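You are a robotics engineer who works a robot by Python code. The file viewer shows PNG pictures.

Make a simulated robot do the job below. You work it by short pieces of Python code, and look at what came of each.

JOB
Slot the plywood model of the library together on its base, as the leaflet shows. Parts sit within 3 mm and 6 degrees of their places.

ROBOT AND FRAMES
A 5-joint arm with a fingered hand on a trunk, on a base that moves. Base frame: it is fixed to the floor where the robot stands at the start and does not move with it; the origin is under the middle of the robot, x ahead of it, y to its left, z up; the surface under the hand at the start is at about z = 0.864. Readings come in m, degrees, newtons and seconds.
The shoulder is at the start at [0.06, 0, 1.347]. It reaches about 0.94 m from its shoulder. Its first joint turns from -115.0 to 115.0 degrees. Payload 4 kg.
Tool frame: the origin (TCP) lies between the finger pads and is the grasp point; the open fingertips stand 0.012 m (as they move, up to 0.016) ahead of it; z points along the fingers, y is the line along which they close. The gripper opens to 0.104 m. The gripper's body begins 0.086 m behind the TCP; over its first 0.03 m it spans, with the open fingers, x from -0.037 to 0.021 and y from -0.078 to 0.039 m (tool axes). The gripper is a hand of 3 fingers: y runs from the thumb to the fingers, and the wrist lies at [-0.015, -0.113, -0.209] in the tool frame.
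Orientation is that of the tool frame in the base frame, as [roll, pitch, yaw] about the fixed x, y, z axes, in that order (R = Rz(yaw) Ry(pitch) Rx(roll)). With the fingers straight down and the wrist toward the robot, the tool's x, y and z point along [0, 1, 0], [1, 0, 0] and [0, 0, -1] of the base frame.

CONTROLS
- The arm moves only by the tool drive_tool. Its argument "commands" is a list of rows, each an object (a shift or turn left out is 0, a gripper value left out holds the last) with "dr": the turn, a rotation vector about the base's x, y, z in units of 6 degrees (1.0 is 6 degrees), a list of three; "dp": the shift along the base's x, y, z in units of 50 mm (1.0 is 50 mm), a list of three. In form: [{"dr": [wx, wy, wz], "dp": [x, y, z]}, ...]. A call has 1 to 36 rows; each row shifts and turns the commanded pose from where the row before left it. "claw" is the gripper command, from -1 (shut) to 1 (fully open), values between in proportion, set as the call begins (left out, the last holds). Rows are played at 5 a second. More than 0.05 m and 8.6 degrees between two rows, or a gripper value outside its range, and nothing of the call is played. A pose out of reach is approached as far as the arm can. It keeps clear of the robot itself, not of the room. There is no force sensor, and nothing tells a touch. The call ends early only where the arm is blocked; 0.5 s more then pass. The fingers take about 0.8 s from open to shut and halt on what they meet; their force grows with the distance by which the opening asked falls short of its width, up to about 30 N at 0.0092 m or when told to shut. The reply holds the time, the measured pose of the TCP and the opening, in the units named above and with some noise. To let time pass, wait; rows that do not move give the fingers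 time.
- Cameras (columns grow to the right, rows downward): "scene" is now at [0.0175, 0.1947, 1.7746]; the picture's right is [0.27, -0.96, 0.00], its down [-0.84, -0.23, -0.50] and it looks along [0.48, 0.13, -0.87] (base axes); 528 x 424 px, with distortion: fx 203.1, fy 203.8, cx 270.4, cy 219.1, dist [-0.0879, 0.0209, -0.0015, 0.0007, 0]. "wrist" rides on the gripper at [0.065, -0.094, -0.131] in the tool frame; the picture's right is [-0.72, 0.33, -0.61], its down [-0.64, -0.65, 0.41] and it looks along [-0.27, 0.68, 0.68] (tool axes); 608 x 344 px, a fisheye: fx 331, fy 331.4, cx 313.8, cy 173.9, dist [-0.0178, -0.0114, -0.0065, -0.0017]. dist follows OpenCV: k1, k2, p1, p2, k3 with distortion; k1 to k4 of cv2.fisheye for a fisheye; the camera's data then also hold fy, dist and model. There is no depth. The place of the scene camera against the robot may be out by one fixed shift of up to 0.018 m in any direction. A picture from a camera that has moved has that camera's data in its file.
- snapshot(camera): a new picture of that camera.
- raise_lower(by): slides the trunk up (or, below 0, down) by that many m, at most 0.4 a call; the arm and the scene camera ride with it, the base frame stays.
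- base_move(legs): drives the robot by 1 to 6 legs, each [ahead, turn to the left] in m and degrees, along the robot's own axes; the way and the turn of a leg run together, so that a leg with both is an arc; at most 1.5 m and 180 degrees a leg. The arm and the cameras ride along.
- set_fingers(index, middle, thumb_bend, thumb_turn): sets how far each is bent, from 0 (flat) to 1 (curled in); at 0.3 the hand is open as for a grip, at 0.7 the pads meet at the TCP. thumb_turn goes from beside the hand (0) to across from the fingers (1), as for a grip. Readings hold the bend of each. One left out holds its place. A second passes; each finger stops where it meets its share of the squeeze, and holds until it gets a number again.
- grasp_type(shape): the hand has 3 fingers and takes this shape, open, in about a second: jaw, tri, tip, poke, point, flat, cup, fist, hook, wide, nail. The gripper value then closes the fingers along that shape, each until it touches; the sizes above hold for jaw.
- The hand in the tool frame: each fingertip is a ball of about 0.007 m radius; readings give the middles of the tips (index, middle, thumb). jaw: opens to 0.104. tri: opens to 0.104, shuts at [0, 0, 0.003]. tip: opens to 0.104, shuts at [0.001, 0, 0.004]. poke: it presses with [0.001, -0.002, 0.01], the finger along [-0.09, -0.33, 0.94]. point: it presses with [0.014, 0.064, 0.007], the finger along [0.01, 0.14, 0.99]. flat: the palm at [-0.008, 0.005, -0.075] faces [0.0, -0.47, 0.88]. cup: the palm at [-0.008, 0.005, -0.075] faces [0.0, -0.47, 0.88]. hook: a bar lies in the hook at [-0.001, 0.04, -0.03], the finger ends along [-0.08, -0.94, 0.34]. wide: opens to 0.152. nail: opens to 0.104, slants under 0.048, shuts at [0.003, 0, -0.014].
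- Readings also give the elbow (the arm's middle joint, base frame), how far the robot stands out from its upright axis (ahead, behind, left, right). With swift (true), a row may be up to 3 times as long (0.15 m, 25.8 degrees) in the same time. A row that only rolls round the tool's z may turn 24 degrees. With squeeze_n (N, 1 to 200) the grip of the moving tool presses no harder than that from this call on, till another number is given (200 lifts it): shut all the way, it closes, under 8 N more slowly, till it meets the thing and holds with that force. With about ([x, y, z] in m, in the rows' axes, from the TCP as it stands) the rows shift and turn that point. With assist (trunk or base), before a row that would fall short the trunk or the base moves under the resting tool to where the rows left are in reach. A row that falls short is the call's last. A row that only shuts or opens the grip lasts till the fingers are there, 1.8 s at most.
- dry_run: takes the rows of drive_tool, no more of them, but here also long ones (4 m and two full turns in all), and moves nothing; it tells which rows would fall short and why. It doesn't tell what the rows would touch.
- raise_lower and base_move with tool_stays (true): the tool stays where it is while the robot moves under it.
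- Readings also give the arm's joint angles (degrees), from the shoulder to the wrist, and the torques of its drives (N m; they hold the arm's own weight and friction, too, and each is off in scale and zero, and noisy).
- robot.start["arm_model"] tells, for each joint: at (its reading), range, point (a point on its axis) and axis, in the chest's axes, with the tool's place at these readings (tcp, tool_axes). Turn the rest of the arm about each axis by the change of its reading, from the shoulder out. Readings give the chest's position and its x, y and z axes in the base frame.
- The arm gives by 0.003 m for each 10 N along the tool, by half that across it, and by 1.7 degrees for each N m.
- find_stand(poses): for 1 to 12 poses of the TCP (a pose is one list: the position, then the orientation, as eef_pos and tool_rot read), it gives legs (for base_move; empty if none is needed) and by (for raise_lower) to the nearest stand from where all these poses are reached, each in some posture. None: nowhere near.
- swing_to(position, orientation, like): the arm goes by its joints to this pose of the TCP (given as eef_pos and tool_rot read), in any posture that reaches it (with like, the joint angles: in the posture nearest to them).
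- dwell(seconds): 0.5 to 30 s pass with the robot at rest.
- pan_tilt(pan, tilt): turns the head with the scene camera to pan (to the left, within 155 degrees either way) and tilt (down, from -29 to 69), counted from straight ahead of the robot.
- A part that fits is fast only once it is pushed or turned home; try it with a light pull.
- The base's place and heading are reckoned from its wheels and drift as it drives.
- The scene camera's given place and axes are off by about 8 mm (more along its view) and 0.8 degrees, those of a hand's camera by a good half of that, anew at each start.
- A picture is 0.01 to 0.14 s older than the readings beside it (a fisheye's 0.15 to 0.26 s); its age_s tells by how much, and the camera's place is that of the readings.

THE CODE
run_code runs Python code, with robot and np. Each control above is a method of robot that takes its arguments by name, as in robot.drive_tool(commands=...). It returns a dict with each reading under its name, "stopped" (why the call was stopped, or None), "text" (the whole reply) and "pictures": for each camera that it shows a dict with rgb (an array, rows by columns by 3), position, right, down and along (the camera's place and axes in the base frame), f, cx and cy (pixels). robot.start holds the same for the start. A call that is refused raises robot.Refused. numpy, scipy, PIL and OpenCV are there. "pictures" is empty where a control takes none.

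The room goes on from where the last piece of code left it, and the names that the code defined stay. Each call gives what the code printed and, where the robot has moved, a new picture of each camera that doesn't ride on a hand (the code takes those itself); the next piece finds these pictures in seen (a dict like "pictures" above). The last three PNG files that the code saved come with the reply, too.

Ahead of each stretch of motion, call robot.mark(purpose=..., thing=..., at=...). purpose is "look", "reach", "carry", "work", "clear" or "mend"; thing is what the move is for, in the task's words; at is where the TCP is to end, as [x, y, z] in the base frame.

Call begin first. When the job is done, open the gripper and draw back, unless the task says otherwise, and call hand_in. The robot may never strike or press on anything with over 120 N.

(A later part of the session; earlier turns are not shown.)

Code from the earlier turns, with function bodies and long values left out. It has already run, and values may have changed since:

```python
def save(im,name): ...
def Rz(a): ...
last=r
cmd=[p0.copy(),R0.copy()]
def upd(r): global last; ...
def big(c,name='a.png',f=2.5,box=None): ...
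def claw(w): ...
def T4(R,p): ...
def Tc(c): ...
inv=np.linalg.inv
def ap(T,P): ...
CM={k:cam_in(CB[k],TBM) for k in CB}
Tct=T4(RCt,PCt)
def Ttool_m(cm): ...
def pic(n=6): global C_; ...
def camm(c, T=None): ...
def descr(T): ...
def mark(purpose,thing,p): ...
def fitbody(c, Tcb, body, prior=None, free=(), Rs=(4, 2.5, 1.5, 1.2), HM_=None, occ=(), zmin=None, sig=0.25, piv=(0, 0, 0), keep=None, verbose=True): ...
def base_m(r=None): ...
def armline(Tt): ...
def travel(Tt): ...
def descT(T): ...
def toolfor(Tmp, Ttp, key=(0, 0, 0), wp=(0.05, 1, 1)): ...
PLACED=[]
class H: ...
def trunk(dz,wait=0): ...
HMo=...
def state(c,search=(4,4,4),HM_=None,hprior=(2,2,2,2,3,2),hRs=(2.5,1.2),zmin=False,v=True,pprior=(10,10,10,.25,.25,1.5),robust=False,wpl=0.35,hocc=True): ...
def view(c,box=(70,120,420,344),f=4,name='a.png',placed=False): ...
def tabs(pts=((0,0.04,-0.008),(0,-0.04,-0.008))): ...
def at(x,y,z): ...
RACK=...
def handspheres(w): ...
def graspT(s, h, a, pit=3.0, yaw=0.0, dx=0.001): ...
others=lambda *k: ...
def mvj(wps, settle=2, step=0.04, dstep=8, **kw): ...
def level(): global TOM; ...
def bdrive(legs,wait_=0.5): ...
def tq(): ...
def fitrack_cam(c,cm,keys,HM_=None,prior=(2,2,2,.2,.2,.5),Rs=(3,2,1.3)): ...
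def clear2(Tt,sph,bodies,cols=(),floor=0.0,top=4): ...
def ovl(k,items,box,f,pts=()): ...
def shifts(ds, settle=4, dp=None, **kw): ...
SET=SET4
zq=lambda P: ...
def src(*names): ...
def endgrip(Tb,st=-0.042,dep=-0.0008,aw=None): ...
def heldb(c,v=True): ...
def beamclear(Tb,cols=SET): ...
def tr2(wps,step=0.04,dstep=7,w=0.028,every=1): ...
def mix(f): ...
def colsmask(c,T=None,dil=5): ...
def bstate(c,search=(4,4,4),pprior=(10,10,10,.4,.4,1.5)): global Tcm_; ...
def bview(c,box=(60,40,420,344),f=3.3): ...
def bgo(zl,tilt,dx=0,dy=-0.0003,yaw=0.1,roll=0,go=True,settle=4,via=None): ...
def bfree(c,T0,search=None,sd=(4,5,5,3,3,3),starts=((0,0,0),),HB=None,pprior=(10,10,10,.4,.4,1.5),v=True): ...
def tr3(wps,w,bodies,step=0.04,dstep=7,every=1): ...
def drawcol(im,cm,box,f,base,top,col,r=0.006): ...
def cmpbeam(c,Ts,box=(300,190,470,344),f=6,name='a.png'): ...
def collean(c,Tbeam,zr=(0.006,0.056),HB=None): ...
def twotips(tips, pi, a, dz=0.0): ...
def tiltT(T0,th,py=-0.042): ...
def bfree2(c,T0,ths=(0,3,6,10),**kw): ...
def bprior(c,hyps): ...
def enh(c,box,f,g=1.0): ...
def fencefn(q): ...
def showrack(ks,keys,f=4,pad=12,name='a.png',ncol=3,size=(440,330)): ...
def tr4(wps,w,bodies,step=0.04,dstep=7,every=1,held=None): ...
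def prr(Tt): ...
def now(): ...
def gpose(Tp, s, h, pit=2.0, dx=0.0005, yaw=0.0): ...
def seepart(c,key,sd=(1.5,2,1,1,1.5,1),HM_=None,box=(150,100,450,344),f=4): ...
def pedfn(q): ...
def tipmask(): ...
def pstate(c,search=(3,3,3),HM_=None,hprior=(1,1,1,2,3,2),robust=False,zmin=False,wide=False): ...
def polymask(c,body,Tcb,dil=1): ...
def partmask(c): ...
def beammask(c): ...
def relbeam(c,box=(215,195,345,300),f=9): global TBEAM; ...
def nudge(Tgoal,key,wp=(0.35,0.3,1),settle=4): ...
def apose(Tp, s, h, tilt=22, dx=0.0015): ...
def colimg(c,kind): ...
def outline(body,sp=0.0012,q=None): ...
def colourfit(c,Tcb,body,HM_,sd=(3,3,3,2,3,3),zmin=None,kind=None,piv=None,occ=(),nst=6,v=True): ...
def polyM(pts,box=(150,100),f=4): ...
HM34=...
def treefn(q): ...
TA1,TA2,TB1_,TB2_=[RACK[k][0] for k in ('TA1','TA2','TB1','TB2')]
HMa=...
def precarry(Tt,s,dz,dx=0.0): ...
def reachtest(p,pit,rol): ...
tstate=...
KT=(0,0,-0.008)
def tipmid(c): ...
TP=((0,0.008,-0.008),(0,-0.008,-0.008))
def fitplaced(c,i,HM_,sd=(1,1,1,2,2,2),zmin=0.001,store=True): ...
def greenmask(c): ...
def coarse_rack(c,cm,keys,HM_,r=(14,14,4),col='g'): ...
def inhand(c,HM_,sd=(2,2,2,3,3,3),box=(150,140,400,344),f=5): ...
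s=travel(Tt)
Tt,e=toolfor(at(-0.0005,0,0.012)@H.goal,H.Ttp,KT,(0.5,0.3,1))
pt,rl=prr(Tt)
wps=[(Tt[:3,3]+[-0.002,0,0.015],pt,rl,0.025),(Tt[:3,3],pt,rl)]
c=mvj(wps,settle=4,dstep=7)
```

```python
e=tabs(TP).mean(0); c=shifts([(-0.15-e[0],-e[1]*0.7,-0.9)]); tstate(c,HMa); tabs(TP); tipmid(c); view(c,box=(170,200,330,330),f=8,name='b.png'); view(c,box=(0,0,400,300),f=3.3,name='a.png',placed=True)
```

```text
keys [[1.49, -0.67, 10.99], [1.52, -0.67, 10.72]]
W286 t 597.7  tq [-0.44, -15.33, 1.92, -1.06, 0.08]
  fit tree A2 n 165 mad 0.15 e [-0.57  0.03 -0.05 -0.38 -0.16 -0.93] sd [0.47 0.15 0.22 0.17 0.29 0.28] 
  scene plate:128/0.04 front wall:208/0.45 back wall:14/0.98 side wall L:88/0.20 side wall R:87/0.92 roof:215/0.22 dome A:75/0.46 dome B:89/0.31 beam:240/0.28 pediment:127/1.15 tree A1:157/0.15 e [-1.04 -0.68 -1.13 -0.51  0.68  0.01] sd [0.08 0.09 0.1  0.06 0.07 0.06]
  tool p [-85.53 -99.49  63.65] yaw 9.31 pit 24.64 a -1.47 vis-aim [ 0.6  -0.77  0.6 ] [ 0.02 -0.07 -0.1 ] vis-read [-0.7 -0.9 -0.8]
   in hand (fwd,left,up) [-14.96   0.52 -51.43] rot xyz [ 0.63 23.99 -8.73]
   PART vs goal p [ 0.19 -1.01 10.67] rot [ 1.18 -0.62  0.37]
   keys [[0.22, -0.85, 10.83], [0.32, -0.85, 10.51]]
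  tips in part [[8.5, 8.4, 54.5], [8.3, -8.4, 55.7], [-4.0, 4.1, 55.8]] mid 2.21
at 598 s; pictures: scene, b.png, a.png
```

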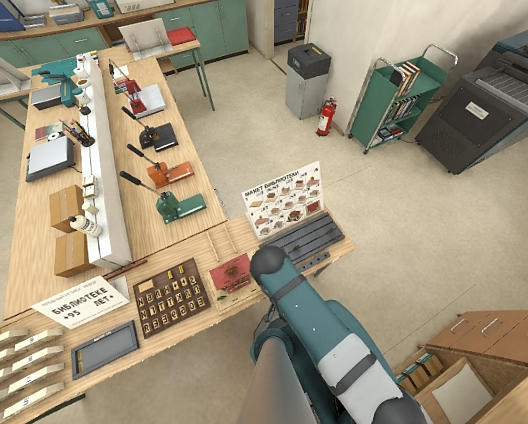

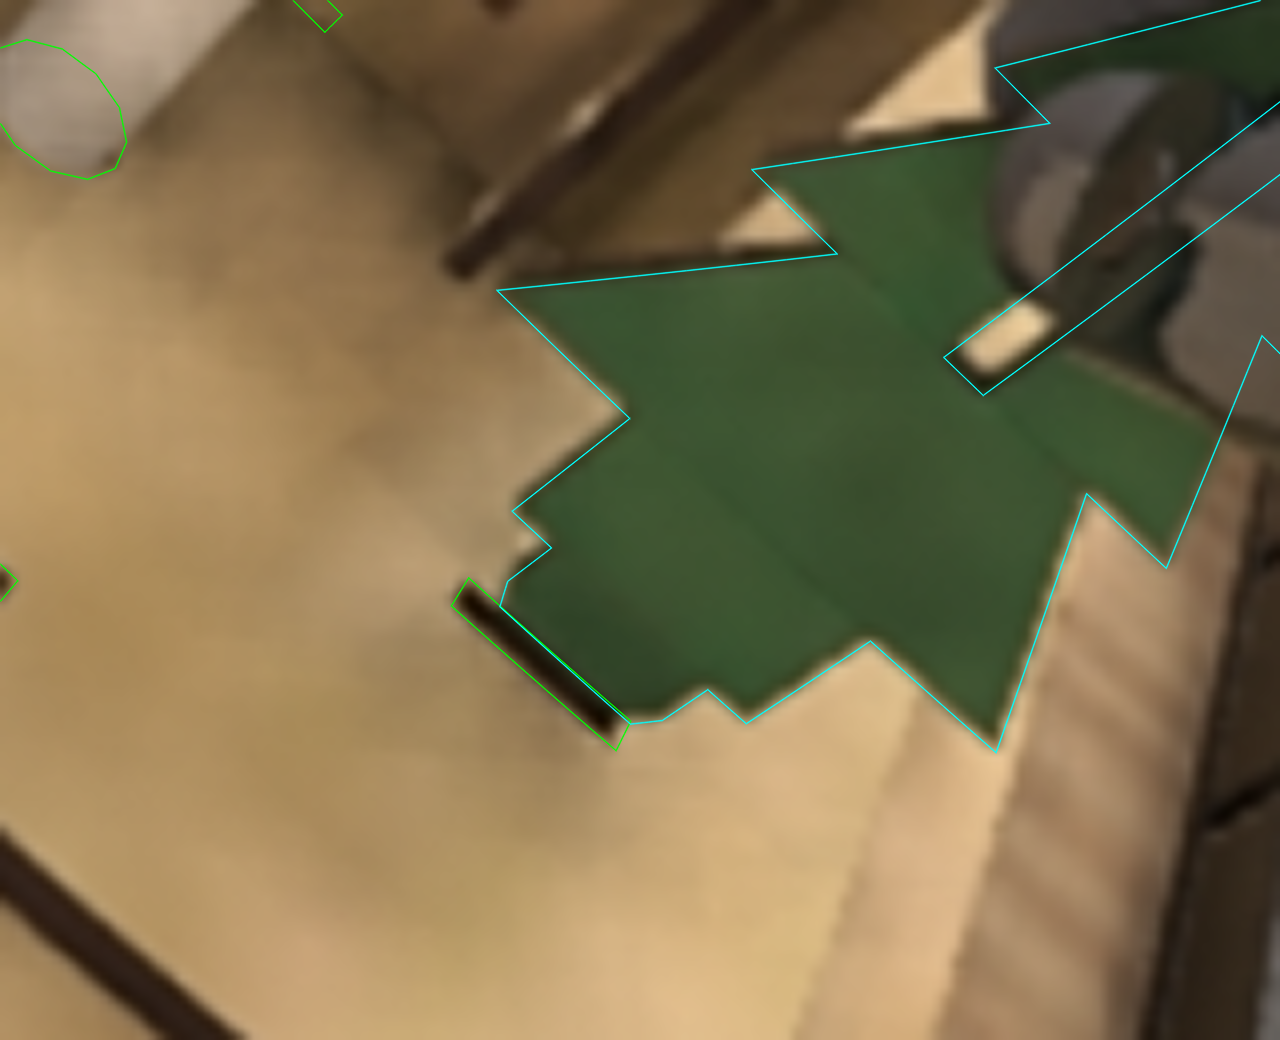

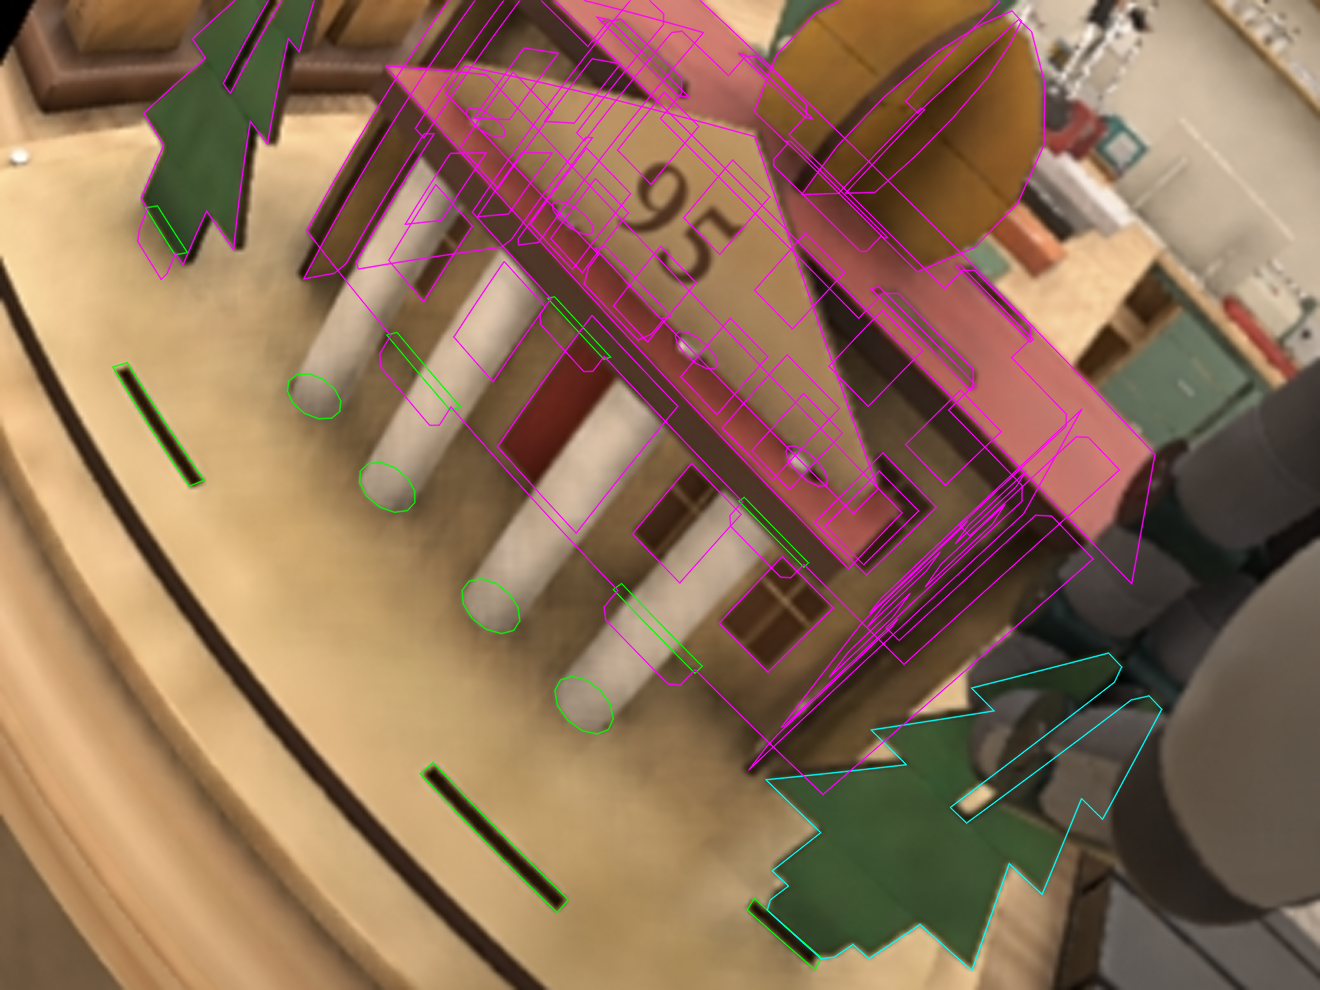

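```python
c=shifts([(-0.45,0.45,-0.9)]); tstate(c,HMa); e=tabs(TP).mean(0); tipmid(c); view(c,box=(170,200,330,330),f=8,name='b.png')
if abs(e[0]+0.05)<0.3 and abs(e[1])<1.1:
    mark('carry','right tree A',now()[0]+[0,0,-e[2]*1e-3]); t0=tq()
    c=trunk(-(e[2]-5.2),0.5); print((tq()-t0).round(2)); tstate(c,HMa,zmin=True); tabs(TP); tipmid(c); view(c,box=(170,200,330,330),f=8,name='a.png')
```

```text
W287 t 598.8  tq [-0.21, -15.25, 2.0, -1.08, 0.08]
  fit tree A2 n 165 mad 0.16 e [-0.63  0.09 -0.13 -0.56 -0.42 -1.33] sd [0.47 0.16 0.22 0.16 0.29 0.27] 
  scene plate:131/0.05 front wall:195/0.44 back wall:15/0.96 side wall L:89/0.16 side wall R:74/0.69 roof:217/0.24 dome A:74/0.49 dome B:86/0.27 beam:243/0.23 pediment:117/1.04 tree A1:160/0.16 e [-2.19 -0.93 -0.13 -0.35  0.73 -0.05] sd [0.08 0.09 0.1  0.06 0.07 0.06]
  tool p [-85.89 -98.84  63.25] yaw 9.36 pit 24.64 a -1.41 vis-aim [0.09 0.2  0.5 ] [0.05 0.01 0.  ] vis-read [ 0.5 -0.5  0.4]
   in hand (fwd,left,up) [-14.94   0.48 -51.48] rot xyz [ 0.54 24.   -8.81]
   PART vs goal p [-0.14 -0.34 10.22] rot [ 1.16 -0.61  0.35]
   keys [[-0.1, -0.18, 10.39], [-0.0, -0.18, 10.06]]
  tips in part [[8.5, 8.4, 54.5], [8.3, -8.4, 55.8], [-4.1, 4.1, 55.9]] mid 2.16
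W288 t 599.9   trunk -5.024893479283672 read -1.1 dJ [-0.1  0.3 -0.4  0.1  0. ] tq [-0.37, -15.26, 1.86, -1.03, 0.08]
[-0.16 -0.01 -0.14  0.05  0.  ]
  fit tree A2 n 151 mad 0.11 e [-0.38  0.07  0.05 -0.6   0.48 -1.33] sd [0.46 0.16 0.22 0.18 0.33 0.29] 
  scene plate:133/0.05 front wall:228/0.37 back wall:14/0.84 side wall L:67/0.21 side wall R:111/1.36 roof:198/0.26 dome A:68/0.49 dome B:77/0.42 beam:242/0.23 pediment:100/0.81 tree A1:141/0.18 e [-2.09 -0.94 -0.45 -0.6   0.84 -0.09] sd [0.08 0.09 0.1  0.06 0.07 0.06]
  tool p [-85.47 -98.95  58.23] yaw 9.42 pit 24.70 a -1.36 vis-aim [ 0.42 -0.11  0.01] [ 0.06 -0.06  0.09] vis-read [ 0.4  1.2 -0.8]
   in hand (fwd,left,up) [-14.67   0.44 -51.63] rot xyz [ 0.74 24.04 -8.72]
   PART vs goal p [ 0.65 -0.37  5.2 ] rot [ 1.39 -0.61  0.56]
   keys [[0.65, -0.18, 5.4], [0.81, -0.17, 5.01]]
  tips in part [[8.1, 8.5, 54.5], [7.9, -8.3, 55.8], [-4.4, 4.2, 55.9]] mid 1.80
at 600 s; pictures: scene, b.png, a.png
```

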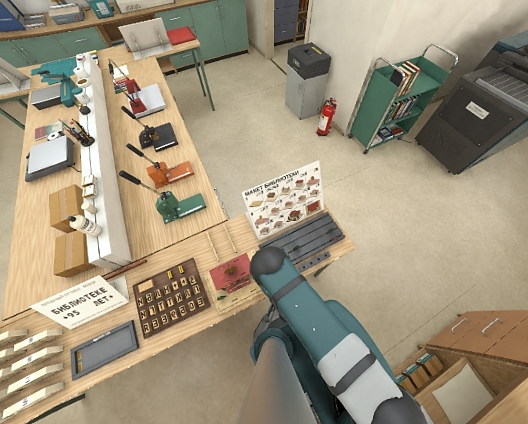

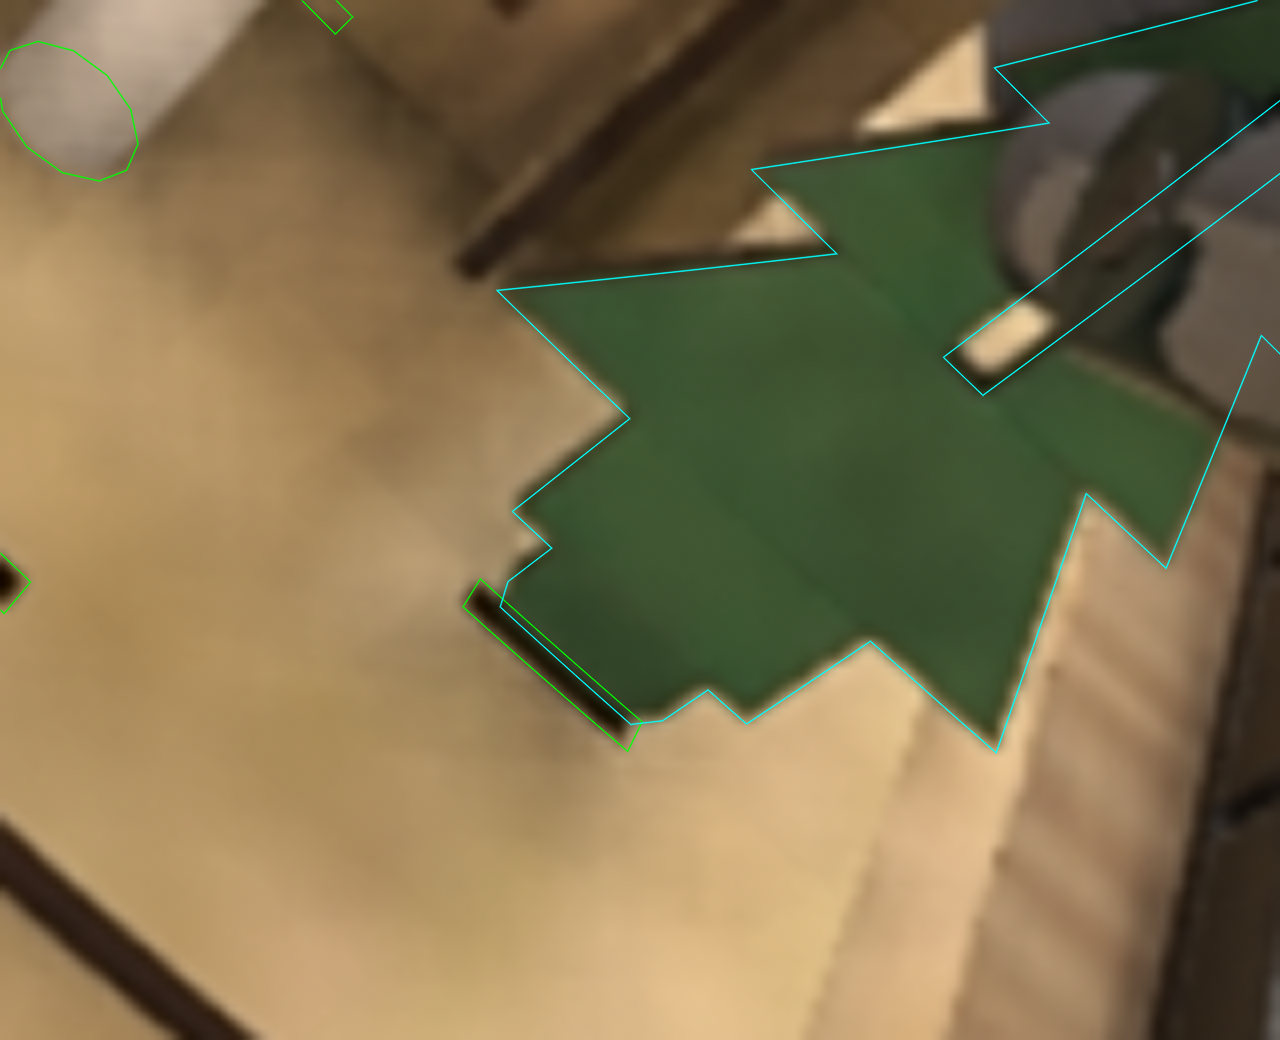

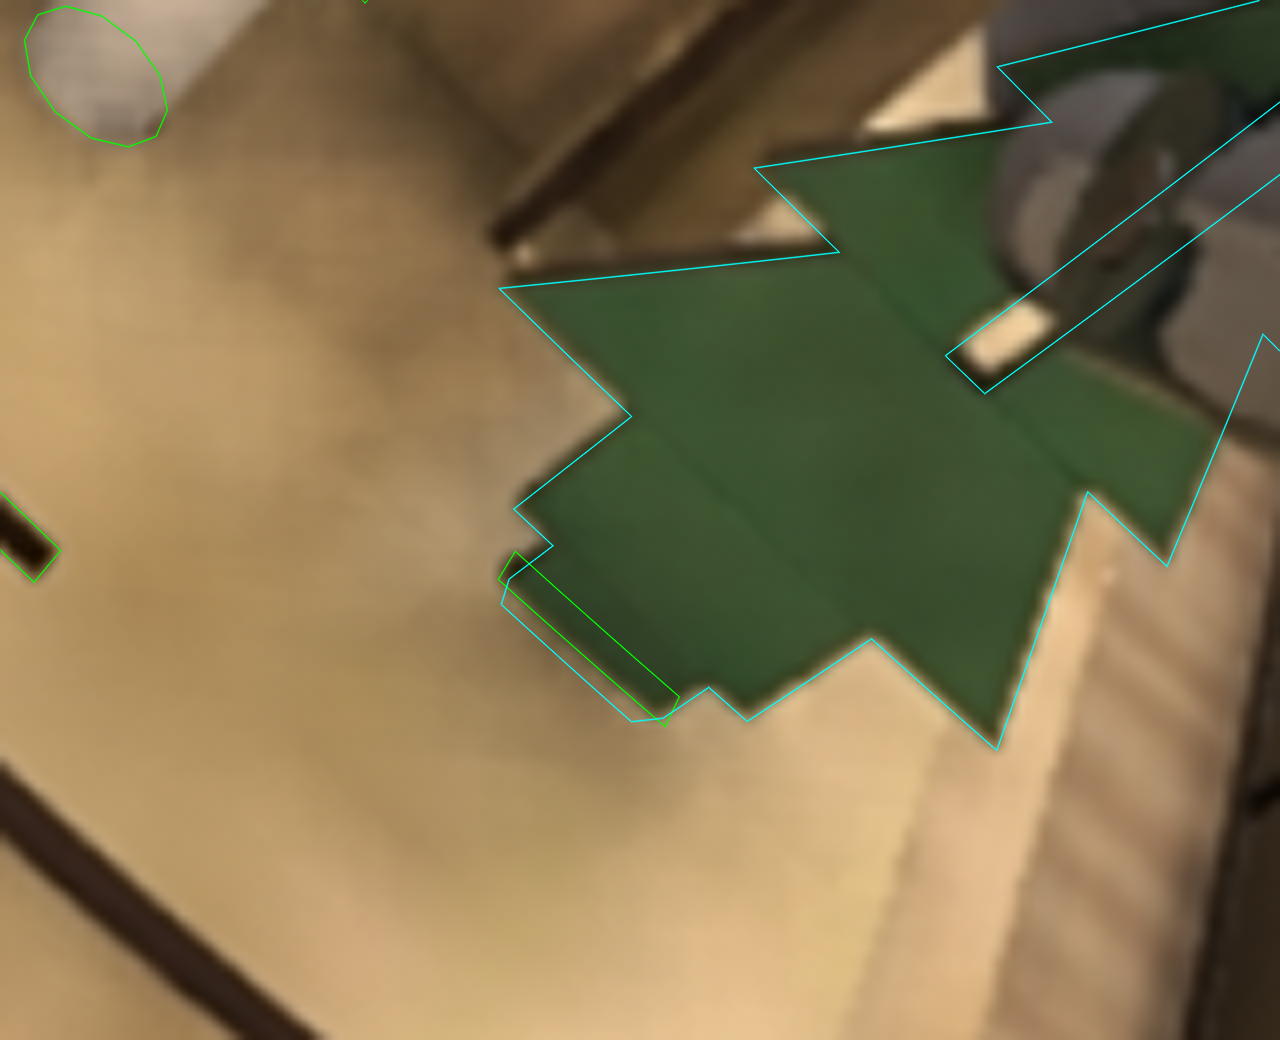

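```python
c=trunk(-5.7,0.5); print((tq()-t0).round(2)); tstate(c,HMa,zmin=True); tabs(TP); tipmid(c); view(c,box=(170,180,350,330),f=7,name='b.png')
```

```text
W289 t 601.3   trunk -5.7 read -6.2 dJ [ 0.1  0.2 -0.1 -0.1  0. ] tq [-0.31, -14.99, 1.99, -0.95, 0.08]
[-0.1   0.26 -0.01  0.13  0.  ]
  fit tree A2 n 137 mad 0.15 e [-1.23  0.37  0.25 -0.84 -0.32 -1.91] sd [0.48 0.16 0.23 0.2  0.38 0.33] 
  scene plate:127/0.05 front wall:204/0.39 back wall:16/0.94 side wall L:84/0.22 side wall R:88/0.78 roof:173/0.38 dome A:56/0.48 dome B:65/0.41 beam:244/0.22 pediment:106/0.87 tree A1:116/0.18 e [-1.27 -0.75 -0.99 -0.56  0.74 -0.  ] sd [0.08 0.1  0.11 0.06 0.07 0.07]
  tool p [-85.64 -99.08  52.06] yaw 9.44 pit 24.75 a -1.34 vis-aim [-0.17 -0.13 -0.46] [ 0.03 -0.04  0.03] vis-read [-0.4 -0.8 -0.1]
   in hand (fwd,left,up) [-14.15   0.61 -51.88] rot xyz [ 0.81 23.67 -9.31]
   PART vs goal p [ 1.06 -0.22 -0.98] rot [ 1.63 -1.    0.03]
   keys [[1.19, 0.0, -0.74], [1.21, 0.01, -1.2]]
  tips in part [[7.8, 8.6, 54.5], [7.8, -8.2, 55.8], [-4.5, 4.7, 56.3]] mid 1.67
at 601 s; pictures: scene, b.png
```

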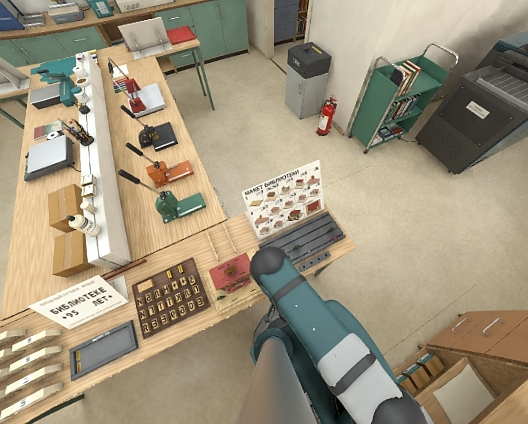

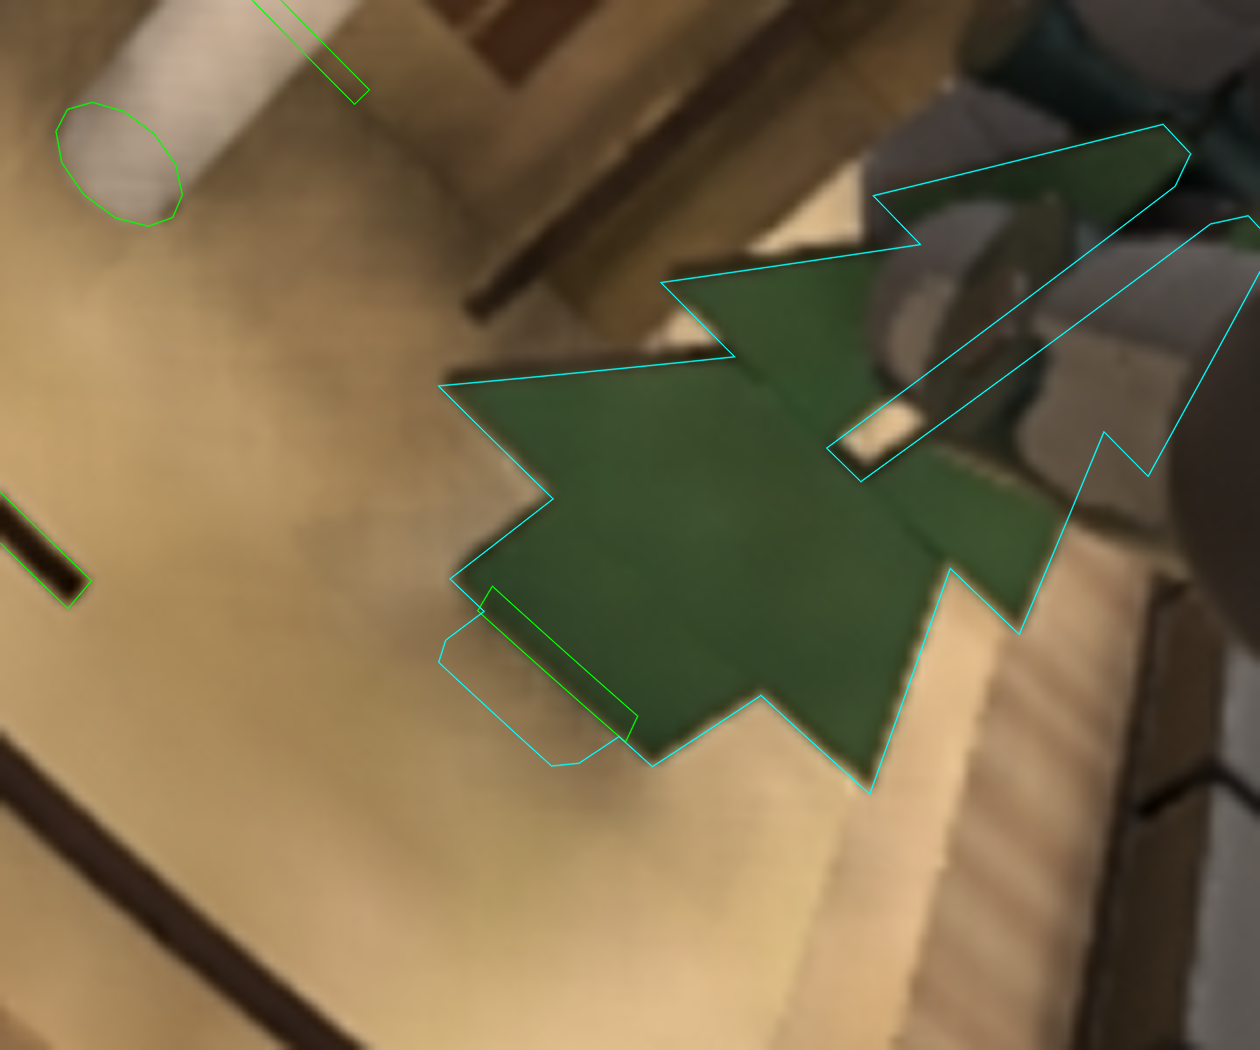

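```python
level(); p,pt,rl=now(); wps=[(p+[0,0,0.03],pt,rl,0.015),(p+[0.004,0,0.075],pt-4,rl,0.025)]
rows=tr4(wps,0.022,others()+[(TA2,H.goal)])
```

```text
0 p [-85.64 -99.08  67.06] yaw 9.63 pit 23.93 a -1.82 wd 0.439 [(1.1, 'tree A2', 'index')] 
1 p [-85.64 -99.08  82.06] yaw 9.63 pit 23.93 a -1.82 wd 0.426 [(7.4, 'tree A2', 'index')] 
2 p [-83.64 -99.08 104.56] yaw 9.56 pit 21.93 a -1.76 wd 0.406 [(20.0, 'roof', 'index')] 
3 p [-81.64 -99.08 127.06] yaw 9.50 pit 19.93 a -1.70 wd 0.387 [(38.7, 'roof', 'index')] 
every row is in reach
at 601 s; pictures: scene
```

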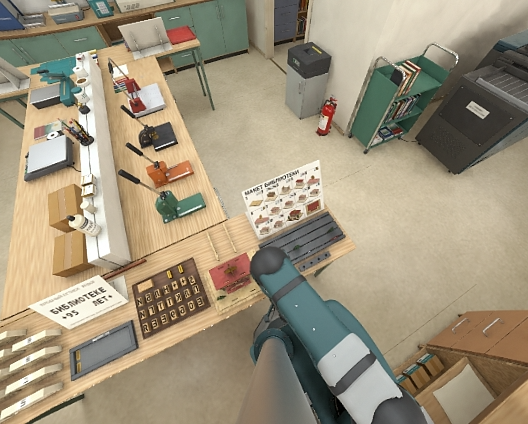

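```python
print((TB2_.geo()[0]*1e3).round(1).tolist()); print((TA2.geo()[0]*1e3).round(1).tolist())
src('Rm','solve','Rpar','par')
for a in (-35,-45):
    G=graspT(0.008,0.063,a,2,0,0.0005); print(a,(ap(G,[[0.006,0.0085,0.004],[-0.011,0.0085,0.004],[0,-0.0085,0.003]])*1e3).round(1).tolist())
    Tt=RACK['TB2'][1]@G; s=travel(Tt)
    for y in (0.098,-0.098):
        Tg=at(-0.07785,y,0)@T4(Rz(90),[0,0,0])@G; w,d=armline(Tg); print('   ',y,'wrist',w.round(3),'az %.1f'%np.degrees(np.arctan2(d[1],d[0])),clear2(at(0,0,0.015)@Tg,handspheres(0.003),PLACED+[(TA2,H.goal)],SET,top=3))
```

```text
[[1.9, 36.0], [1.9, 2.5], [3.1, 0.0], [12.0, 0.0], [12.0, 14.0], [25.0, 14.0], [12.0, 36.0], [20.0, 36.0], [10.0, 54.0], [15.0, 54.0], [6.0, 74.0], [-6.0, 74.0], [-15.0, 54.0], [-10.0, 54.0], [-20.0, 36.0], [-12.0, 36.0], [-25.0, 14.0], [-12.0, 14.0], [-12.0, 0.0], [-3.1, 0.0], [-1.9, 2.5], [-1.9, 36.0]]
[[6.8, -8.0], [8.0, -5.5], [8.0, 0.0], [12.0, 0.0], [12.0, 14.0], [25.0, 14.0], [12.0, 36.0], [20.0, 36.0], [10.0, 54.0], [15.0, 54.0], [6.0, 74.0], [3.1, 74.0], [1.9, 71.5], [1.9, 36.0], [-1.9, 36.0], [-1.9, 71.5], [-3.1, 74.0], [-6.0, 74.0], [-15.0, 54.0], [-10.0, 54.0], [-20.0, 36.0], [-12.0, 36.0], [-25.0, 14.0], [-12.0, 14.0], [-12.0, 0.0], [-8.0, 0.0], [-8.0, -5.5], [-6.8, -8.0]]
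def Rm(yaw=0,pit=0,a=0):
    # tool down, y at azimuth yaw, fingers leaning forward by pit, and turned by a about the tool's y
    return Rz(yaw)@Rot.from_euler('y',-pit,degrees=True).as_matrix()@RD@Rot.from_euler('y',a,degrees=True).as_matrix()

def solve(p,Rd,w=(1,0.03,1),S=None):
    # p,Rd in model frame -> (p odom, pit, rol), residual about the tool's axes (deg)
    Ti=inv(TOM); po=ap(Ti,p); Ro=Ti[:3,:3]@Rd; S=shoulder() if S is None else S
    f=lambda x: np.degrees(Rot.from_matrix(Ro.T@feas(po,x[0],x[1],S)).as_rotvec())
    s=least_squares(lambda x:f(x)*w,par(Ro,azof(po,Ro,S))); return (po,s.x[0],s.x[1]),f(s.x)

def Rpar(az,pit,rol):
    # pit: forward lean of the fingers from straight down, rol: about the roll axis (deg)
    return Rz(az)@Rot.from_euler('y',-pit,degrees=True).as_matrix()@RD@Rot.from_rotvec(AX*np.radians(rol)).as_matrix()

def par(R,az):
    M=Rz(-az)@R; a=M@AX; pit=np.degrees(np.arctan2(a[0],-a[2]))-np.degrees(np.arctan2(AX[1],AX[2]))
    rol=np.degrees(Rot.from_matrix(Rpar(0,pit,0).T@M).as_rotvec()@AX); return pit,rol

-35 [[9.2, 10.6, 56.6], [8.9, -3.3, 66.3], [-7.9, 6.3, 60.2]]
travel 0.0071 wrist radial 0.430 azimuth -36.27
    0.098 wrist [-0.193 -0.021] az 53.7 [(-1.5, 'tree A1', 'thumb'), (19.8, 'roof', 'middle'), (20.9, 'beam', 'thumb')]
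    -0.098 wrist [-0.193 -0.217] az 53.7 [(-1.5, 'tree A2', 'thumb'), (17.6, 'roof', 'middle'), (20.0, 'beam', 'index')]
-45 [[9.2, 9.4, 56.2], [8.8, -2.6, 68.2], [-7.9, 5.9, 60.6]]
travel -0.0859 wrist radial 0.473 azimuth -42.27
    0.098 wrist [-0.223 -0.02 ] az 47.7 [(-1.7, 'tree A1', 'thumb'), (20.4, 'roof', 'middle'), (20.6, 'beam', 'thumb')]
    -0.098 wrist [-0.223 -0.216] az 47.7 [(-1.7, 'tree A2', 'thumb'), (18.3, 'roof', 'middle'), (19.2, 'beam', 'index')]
at 601 s; pictures: none, as the robot has not moved
```

```python
mark('clear','right tree A',wps[-1][0])
r=upd(robot.set_fingers(index=0.60,middle=0.608,thumb_bend=0.66)); c=pic(); print(r['time'],r['bend'],r['fingertips']); tipmid(c)
PLACED.append((TA2,H.goal.copy())); H.body=None
wps=[(p+[0,0,0.03],pt,rl,0.015),(p+[0.0,-0.004,0.062],pt-4,rl,0.025)]
c=mvj(wps,settle=3,dstep=7); cm=state(c,search=(3,3,3),HM_=HMa|HM34|colsmask(c),pprior=(10,10,10,.4,.4,1.5)); fitplaced(c,-1,HMa|HM34); view(c,box=(100,150,400,344),f=4.5,name='b.png',placed=True)
```

```text
602.2 [0.59, 0.6, 0.65, 1.0] [[0.0067, 0.0214, 0.0045], [-0.0112, 0.02, 0.0041], [-0.0013, -0.014, 0.0032]]
  tips in part [[12.2, 10.8, 57.3], [13.5, -7.1, 57.9], [-19.1, -2.8, 44.7]] mid -3.12
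W291 t 603.9   open 0.0199 J [-96.3, 80.4, 123.4, -80.5, -1.5]
  scene plate:108/0.04 front wall:195/0.33 back wall:12/1.19 side wall L:58/0.16 side wall R:104/1.16 roof:401/0.22 dome A:87/0.44 dome B:89/0.33 beam:128/0.23 pediment:154/0.29 tree A1:191/0.23 tree A2:178/0.88 e [-2.01 -0.7  -0.06 -0.33  0.63  0.15] sd [0.07 0.1  0.1  0.06 0.06 0.05]
  tool p [ -86.61 -102.46  113.77] yaw 8.51 pit 20.34 a -1.06 vis-aim [-0.97  0.62 -0.3 ] [ 0.65 -0.31 -0.3 ] vis-read [-2.5 -0.7  1.5]
  fit tree A2 n 187 mad 0.17 e [ 0.02  0.01 -0.03  0.03  0.02  0.03] sd [0.34 0.16 0.49 0.16 0.27 0.24] 
   tree A2 p [-78.29 -98.12   0.25] rot [ 0.02 -0.66  1.32]
at 604 s; pictures: scene, b.png
```

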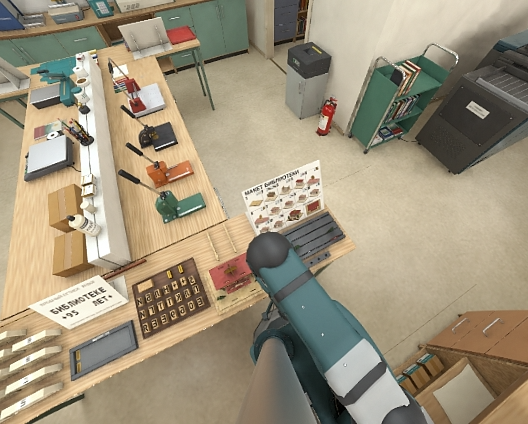

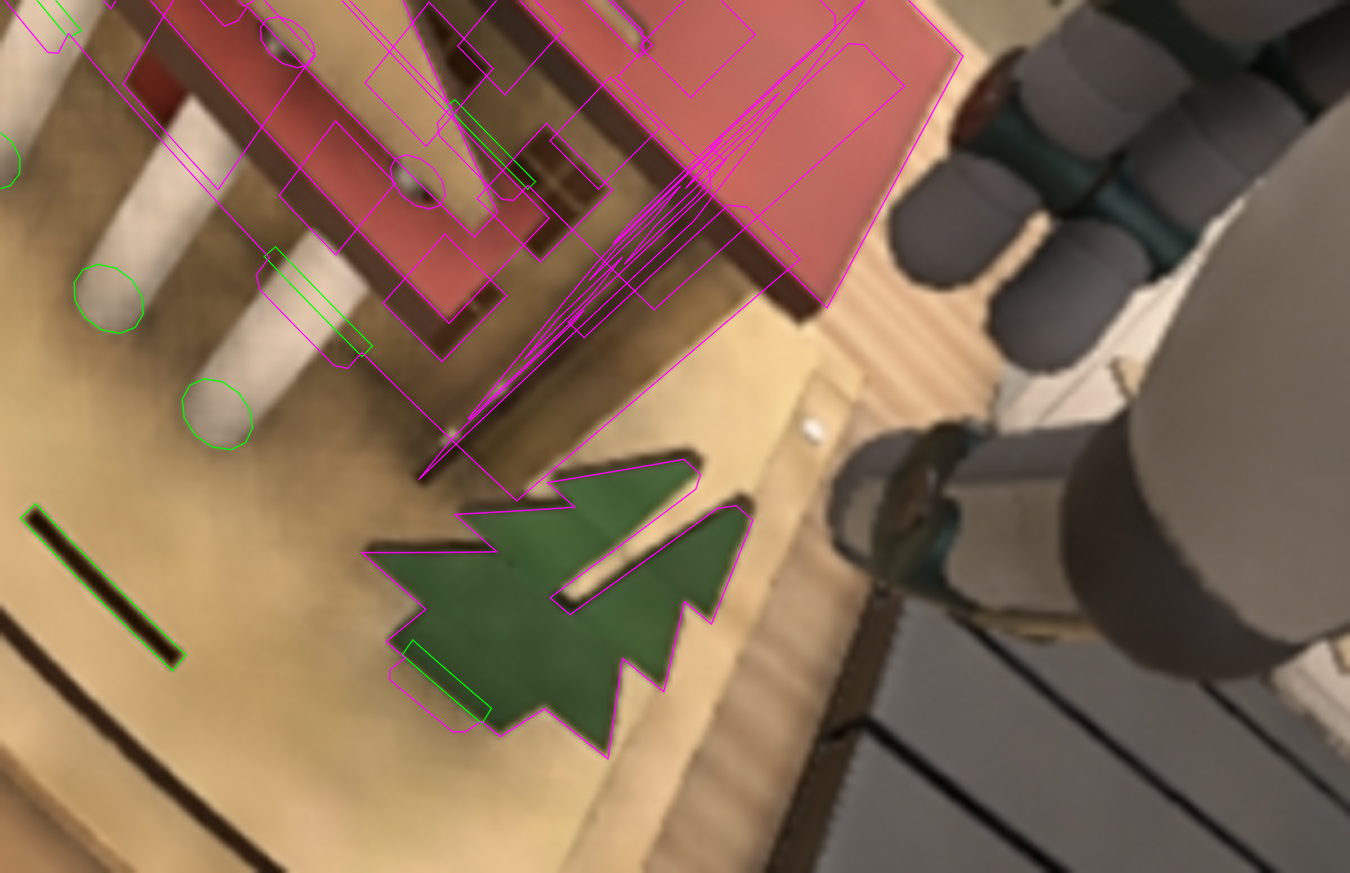

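```python
level(); print(base_m()); Tp=RACK['TB2'][1]
pg,pit,rol,Tg=gpose(Tp,0.0092,0.0632,pit=2.0); print(pit,rol,(ap(inv(Tp)@Tg,[[0.006,0.0085,0.004],[-0.011,0.0085,0.004],[0,-0.0085,0.003]])*1e3).round(1).tolist())
wps=[(np.array([-0.07,-0.2,0.13]),17,-12),(pg+[-0.005,0.05,0.075],pit,rol+3),(pg+[0,0.008,0.045],pit,rol,0.03)]
rows=tr4(wps,0.03,others(),step=0.045)
```

```text
(np.float64(-0.49392969608040205), np.float64(-0.10943696734957467), np.float64(-88.94461349427995))
p [ -23.3 -537.8   54.7] yaw -0.04 pit 1.98 a -35.35 [  0.03 -35.35   0.03]
13.933750954512886 -48.13865765646109 [[9.2, 11.8, 56.8], [8.9, -2.1, 66.6], [-7.9, 7.5, 60.5]]
0 p [ -81.07 -134.97  119.18] yaw 7.30 pit 18.64 a -4.33 wd 0.392 [(41.5, 'roof', 'index')] 
1 p [ -75.54 -167.49  124.59] yaw 6.02 pit 17.46 a -7.26 wd 0.390 [(69.2, 'roof', 'index')] 
2 p [ -70. -200.  130.] yaw 4.81 pit 16.16 a -10.09 wd 0.390 [(84.0, 'fence 1', 'thumb')] 
3 p [ -64.04 -241.11  129.96] yaw 3.71 pit 14.94 a -13.87 wd 0.397 [(83.0, 'fence 1', 'thumb')] 
4 p [ -58.09 -282.23  129.91] yaw 2.80 pit 13.50 a -17.52 wd 0.407 [(72.4, 'tree B1', 'middle')] 
5 p [ -52.13 -323.34  129.87] yaw 2.11 pit 11.83 a -21.03 wd 0.419 [(57.5, 'tree B1', 'index')] 
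6 p [ -46.17 -364.46  129.83] yaw 1.66 pit 9.97 a -24.38 wd 0.435 [(57.6, 'tree B1', 'index')] 
7 p [ -40.21 -405.57  129.79] yaw 1.42 pit 7.92 a -27.56 wd 0.452 [(78.1, 'tree B1', 'index')] 
8 p [ -34.26 -446.69  129.74] yaw 1.40 pit 5.70 a -30.59 wd 0.472 [(101.5, 'tree B2', 'middle')] 
9 p [ -28.3 -487.8  129.7] yaw 1.58 pit 3.33 a -33.46 wd 0.495 [(75.0, 'tree B2', 'middle')] 
10 p [ -25.8 -508.8  114.7] yaw 1.05 pit 2.66 a -34.41 wd 0.515 [(52.1, 'tree B2', 'thumb')] 
11 p [ -23.3 -529.8   99.7] yaw 0.58 pit 1.98 a -35.35 wd 0.536 [(31.2, 'tree B2', 'thumb')] 
every row is in reach
at 604 s; pictures: scene
```

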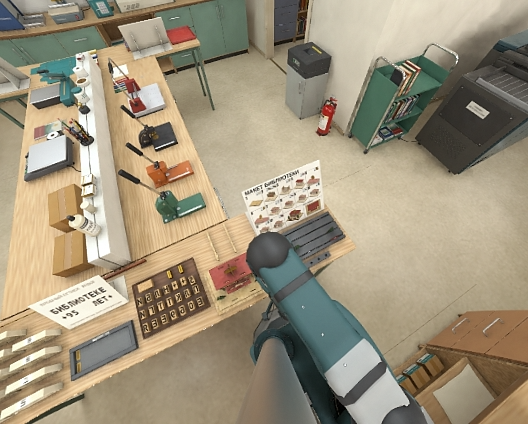

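```python
wps=[(np.array([-0.07,-0.2,0.13]),17,-12),(pg+[-0.005,0.045,0.07],pit,rol+3),(pg+[0,0,0.038],pit,rol,0.03)]
mark('reach','tree B',pg); c=mvj(wps,settle=4,step=0.045,dstep=7,claw=claw(0.03))
cm=coarse_rack(c,camm(c),['TB2'],HMo|HM34,r=(10,10,2)); cm=fitrack_cam(c,cm,['TB2','F2'],HM_=HM34,prior=(2,2,2,.3,.3,.5),Rs=(2,1.3)); CM[c['name']]=cm
print(descr(Ttool_m(camm(c)))); showrack([c['name']],['TB2'],ncol=1,size=(1000,750)); big(c,'b.png',2)
```

```text
W292 t 607.2   open 0.0299 J [-52.3, 80.0, 91.1, -42.2, -48.1]
  coarse [[611.0, 3.5, 0.5, 2.0], [589.0, 6.5, -4.0, -2.0], [583.0, 5.0, -1.0, 0.0]] 645
  rack tree B2:85/0.48 fence 2:105/0.55 e [-0.26 -0.87  0.16  0.27 -0.29 -1.33] tool p [ -23.15 -537.36   98.51] yaw -1.48 pit 2.39 a -35.22
p [ -26.39 -536.99   96.35] yaw -0.14 pit 2.10 a -35.50
at 607 s; pictures: scene, a.png, b.png
```

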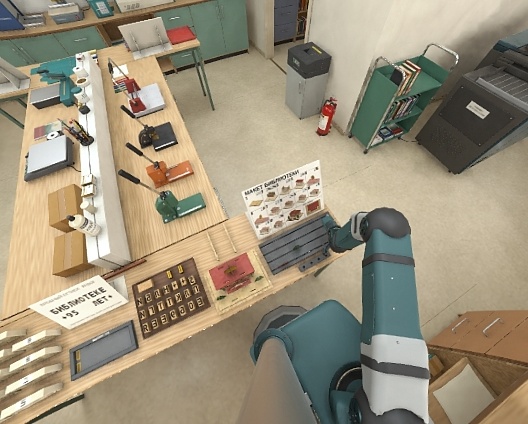

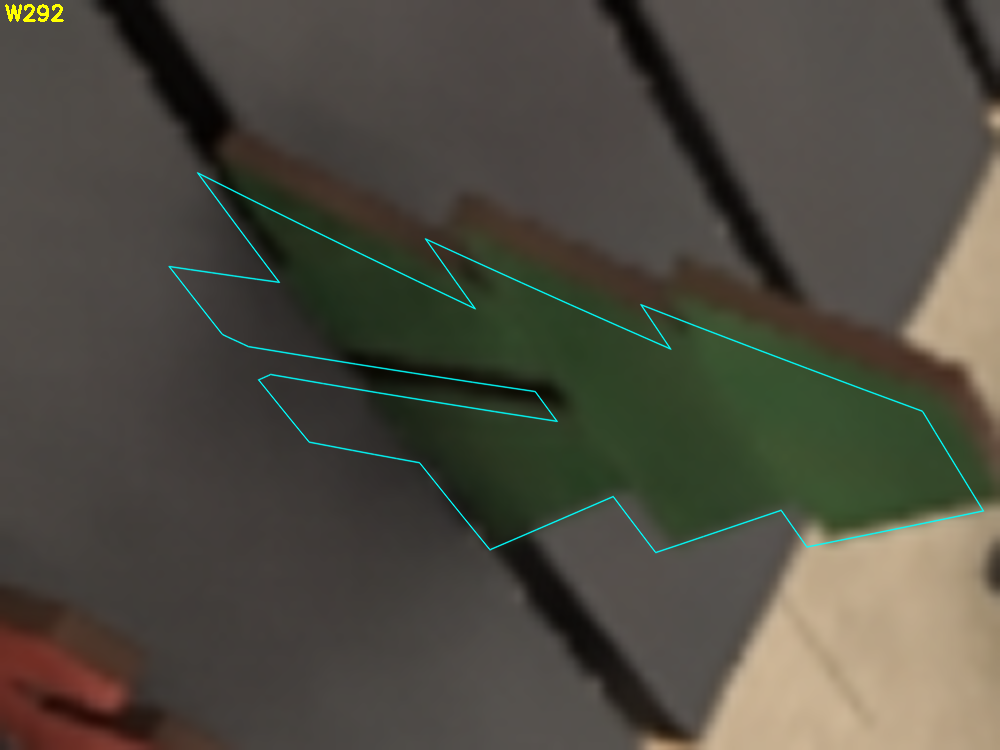

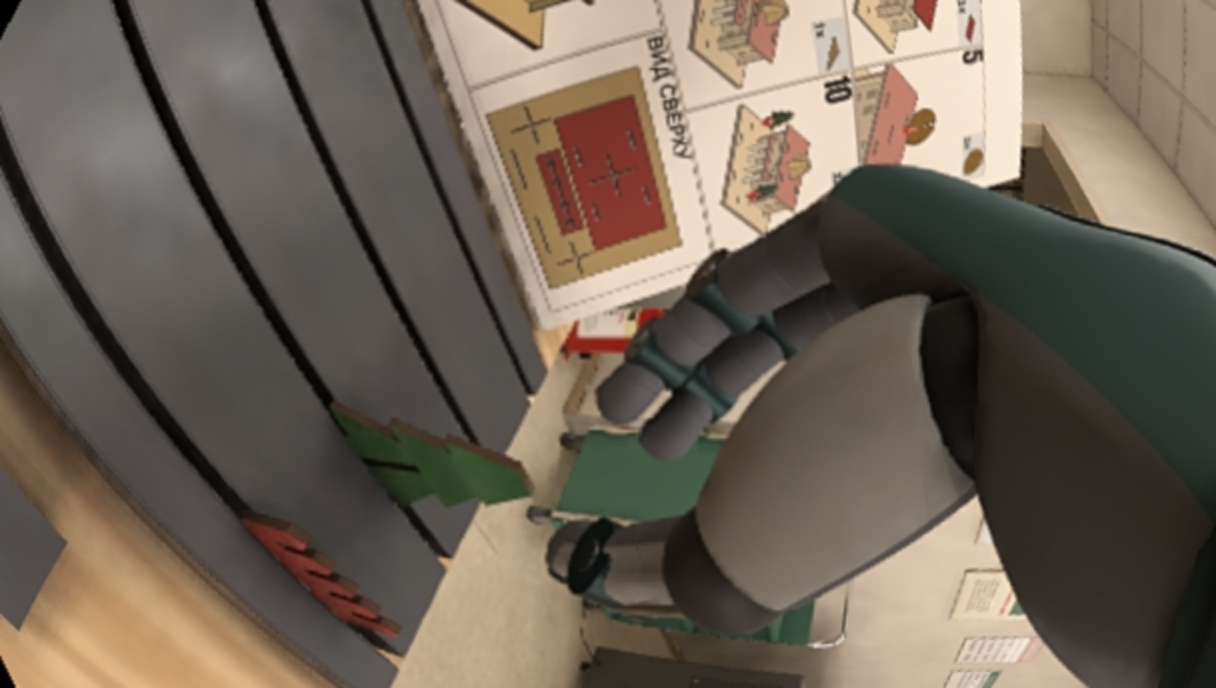

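```python
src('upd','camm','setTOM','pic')
print(cmd[0],last['eef_pos'],descr(c['aim']))
cs=[pic() for _ in range(3)]
for c in cs:
    cm=camm(c); CM[c['name']]=cm; b,Tp=RACK['TB2']; Tcb=colourfit(c,inv(Tp)@Tc(cm),b,HM34,sd=(4,4,3,0.7,2,1),zmin=0.014,nst=4); Tcb,o,_=fitbody(c,Tcb,b,prior=(2,2,2,0.5,1.5,1),Rs=(2,1.2),HM_=HM34,zmin=0.0135)
    print(descr(Ttool_m(cm)),'tree',descT(Tc(cm)@inv(Tcb)),'tool in part',descr(Tcb@inv(Tct)))
save(ovl(c['name'],[(b,Tcb,(0,255,255))],(150,180,290,280),9,[o]),'a.png')
```

```text
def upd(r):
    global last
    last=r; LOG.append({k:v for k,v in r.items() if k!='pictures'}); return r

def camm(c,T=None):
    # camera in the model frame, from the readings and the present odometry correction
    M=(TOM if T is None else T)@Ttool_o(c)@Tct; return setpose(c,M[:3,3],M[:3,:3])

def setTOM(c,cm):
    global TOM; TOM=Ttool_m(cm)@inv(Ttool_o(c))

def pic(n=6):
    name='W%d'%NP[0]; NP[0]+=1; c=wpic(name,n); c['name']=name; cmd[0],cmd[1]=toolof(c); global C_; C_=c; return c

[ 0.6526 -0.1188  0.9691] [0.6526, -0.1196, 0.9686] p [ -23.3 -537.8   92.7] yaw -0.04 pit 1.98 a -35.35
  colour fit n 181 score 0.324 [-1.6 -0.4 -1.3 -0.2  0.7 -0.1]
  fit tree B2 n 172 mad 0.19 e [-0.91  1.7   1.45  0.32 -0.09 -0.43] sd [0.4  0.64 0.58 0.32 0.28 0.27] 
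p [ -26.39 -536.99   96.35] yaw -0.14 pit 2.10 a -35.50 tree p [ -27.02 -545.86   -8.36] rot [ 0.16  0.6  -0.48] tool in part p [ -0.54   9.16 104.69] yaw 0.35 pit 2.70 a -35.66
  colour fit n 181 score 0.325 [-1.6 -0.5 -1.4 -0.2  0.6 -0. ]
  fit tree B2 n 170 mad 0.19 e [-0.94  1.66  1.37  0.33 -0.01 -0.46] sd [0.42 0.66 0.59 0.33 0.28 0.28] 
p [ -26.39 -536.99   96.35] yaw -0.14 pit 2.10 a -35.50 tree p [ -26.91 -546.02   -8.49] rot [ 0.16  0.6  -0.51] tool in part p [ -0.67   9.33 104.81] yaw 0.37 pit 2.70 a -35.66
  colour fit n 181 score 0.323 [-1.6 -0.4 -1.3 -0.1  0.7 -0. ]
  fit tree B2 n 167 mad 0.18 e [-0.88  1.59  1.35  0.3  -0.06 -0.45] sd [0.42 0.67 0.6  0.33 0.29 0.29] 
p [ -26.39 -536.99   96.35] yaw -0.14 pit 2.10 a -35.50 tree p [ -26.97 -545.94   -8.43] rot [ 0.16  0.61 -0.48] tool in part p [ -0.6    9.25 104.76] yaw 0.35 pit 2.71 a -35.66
at 607 s; pictures: a.png
```

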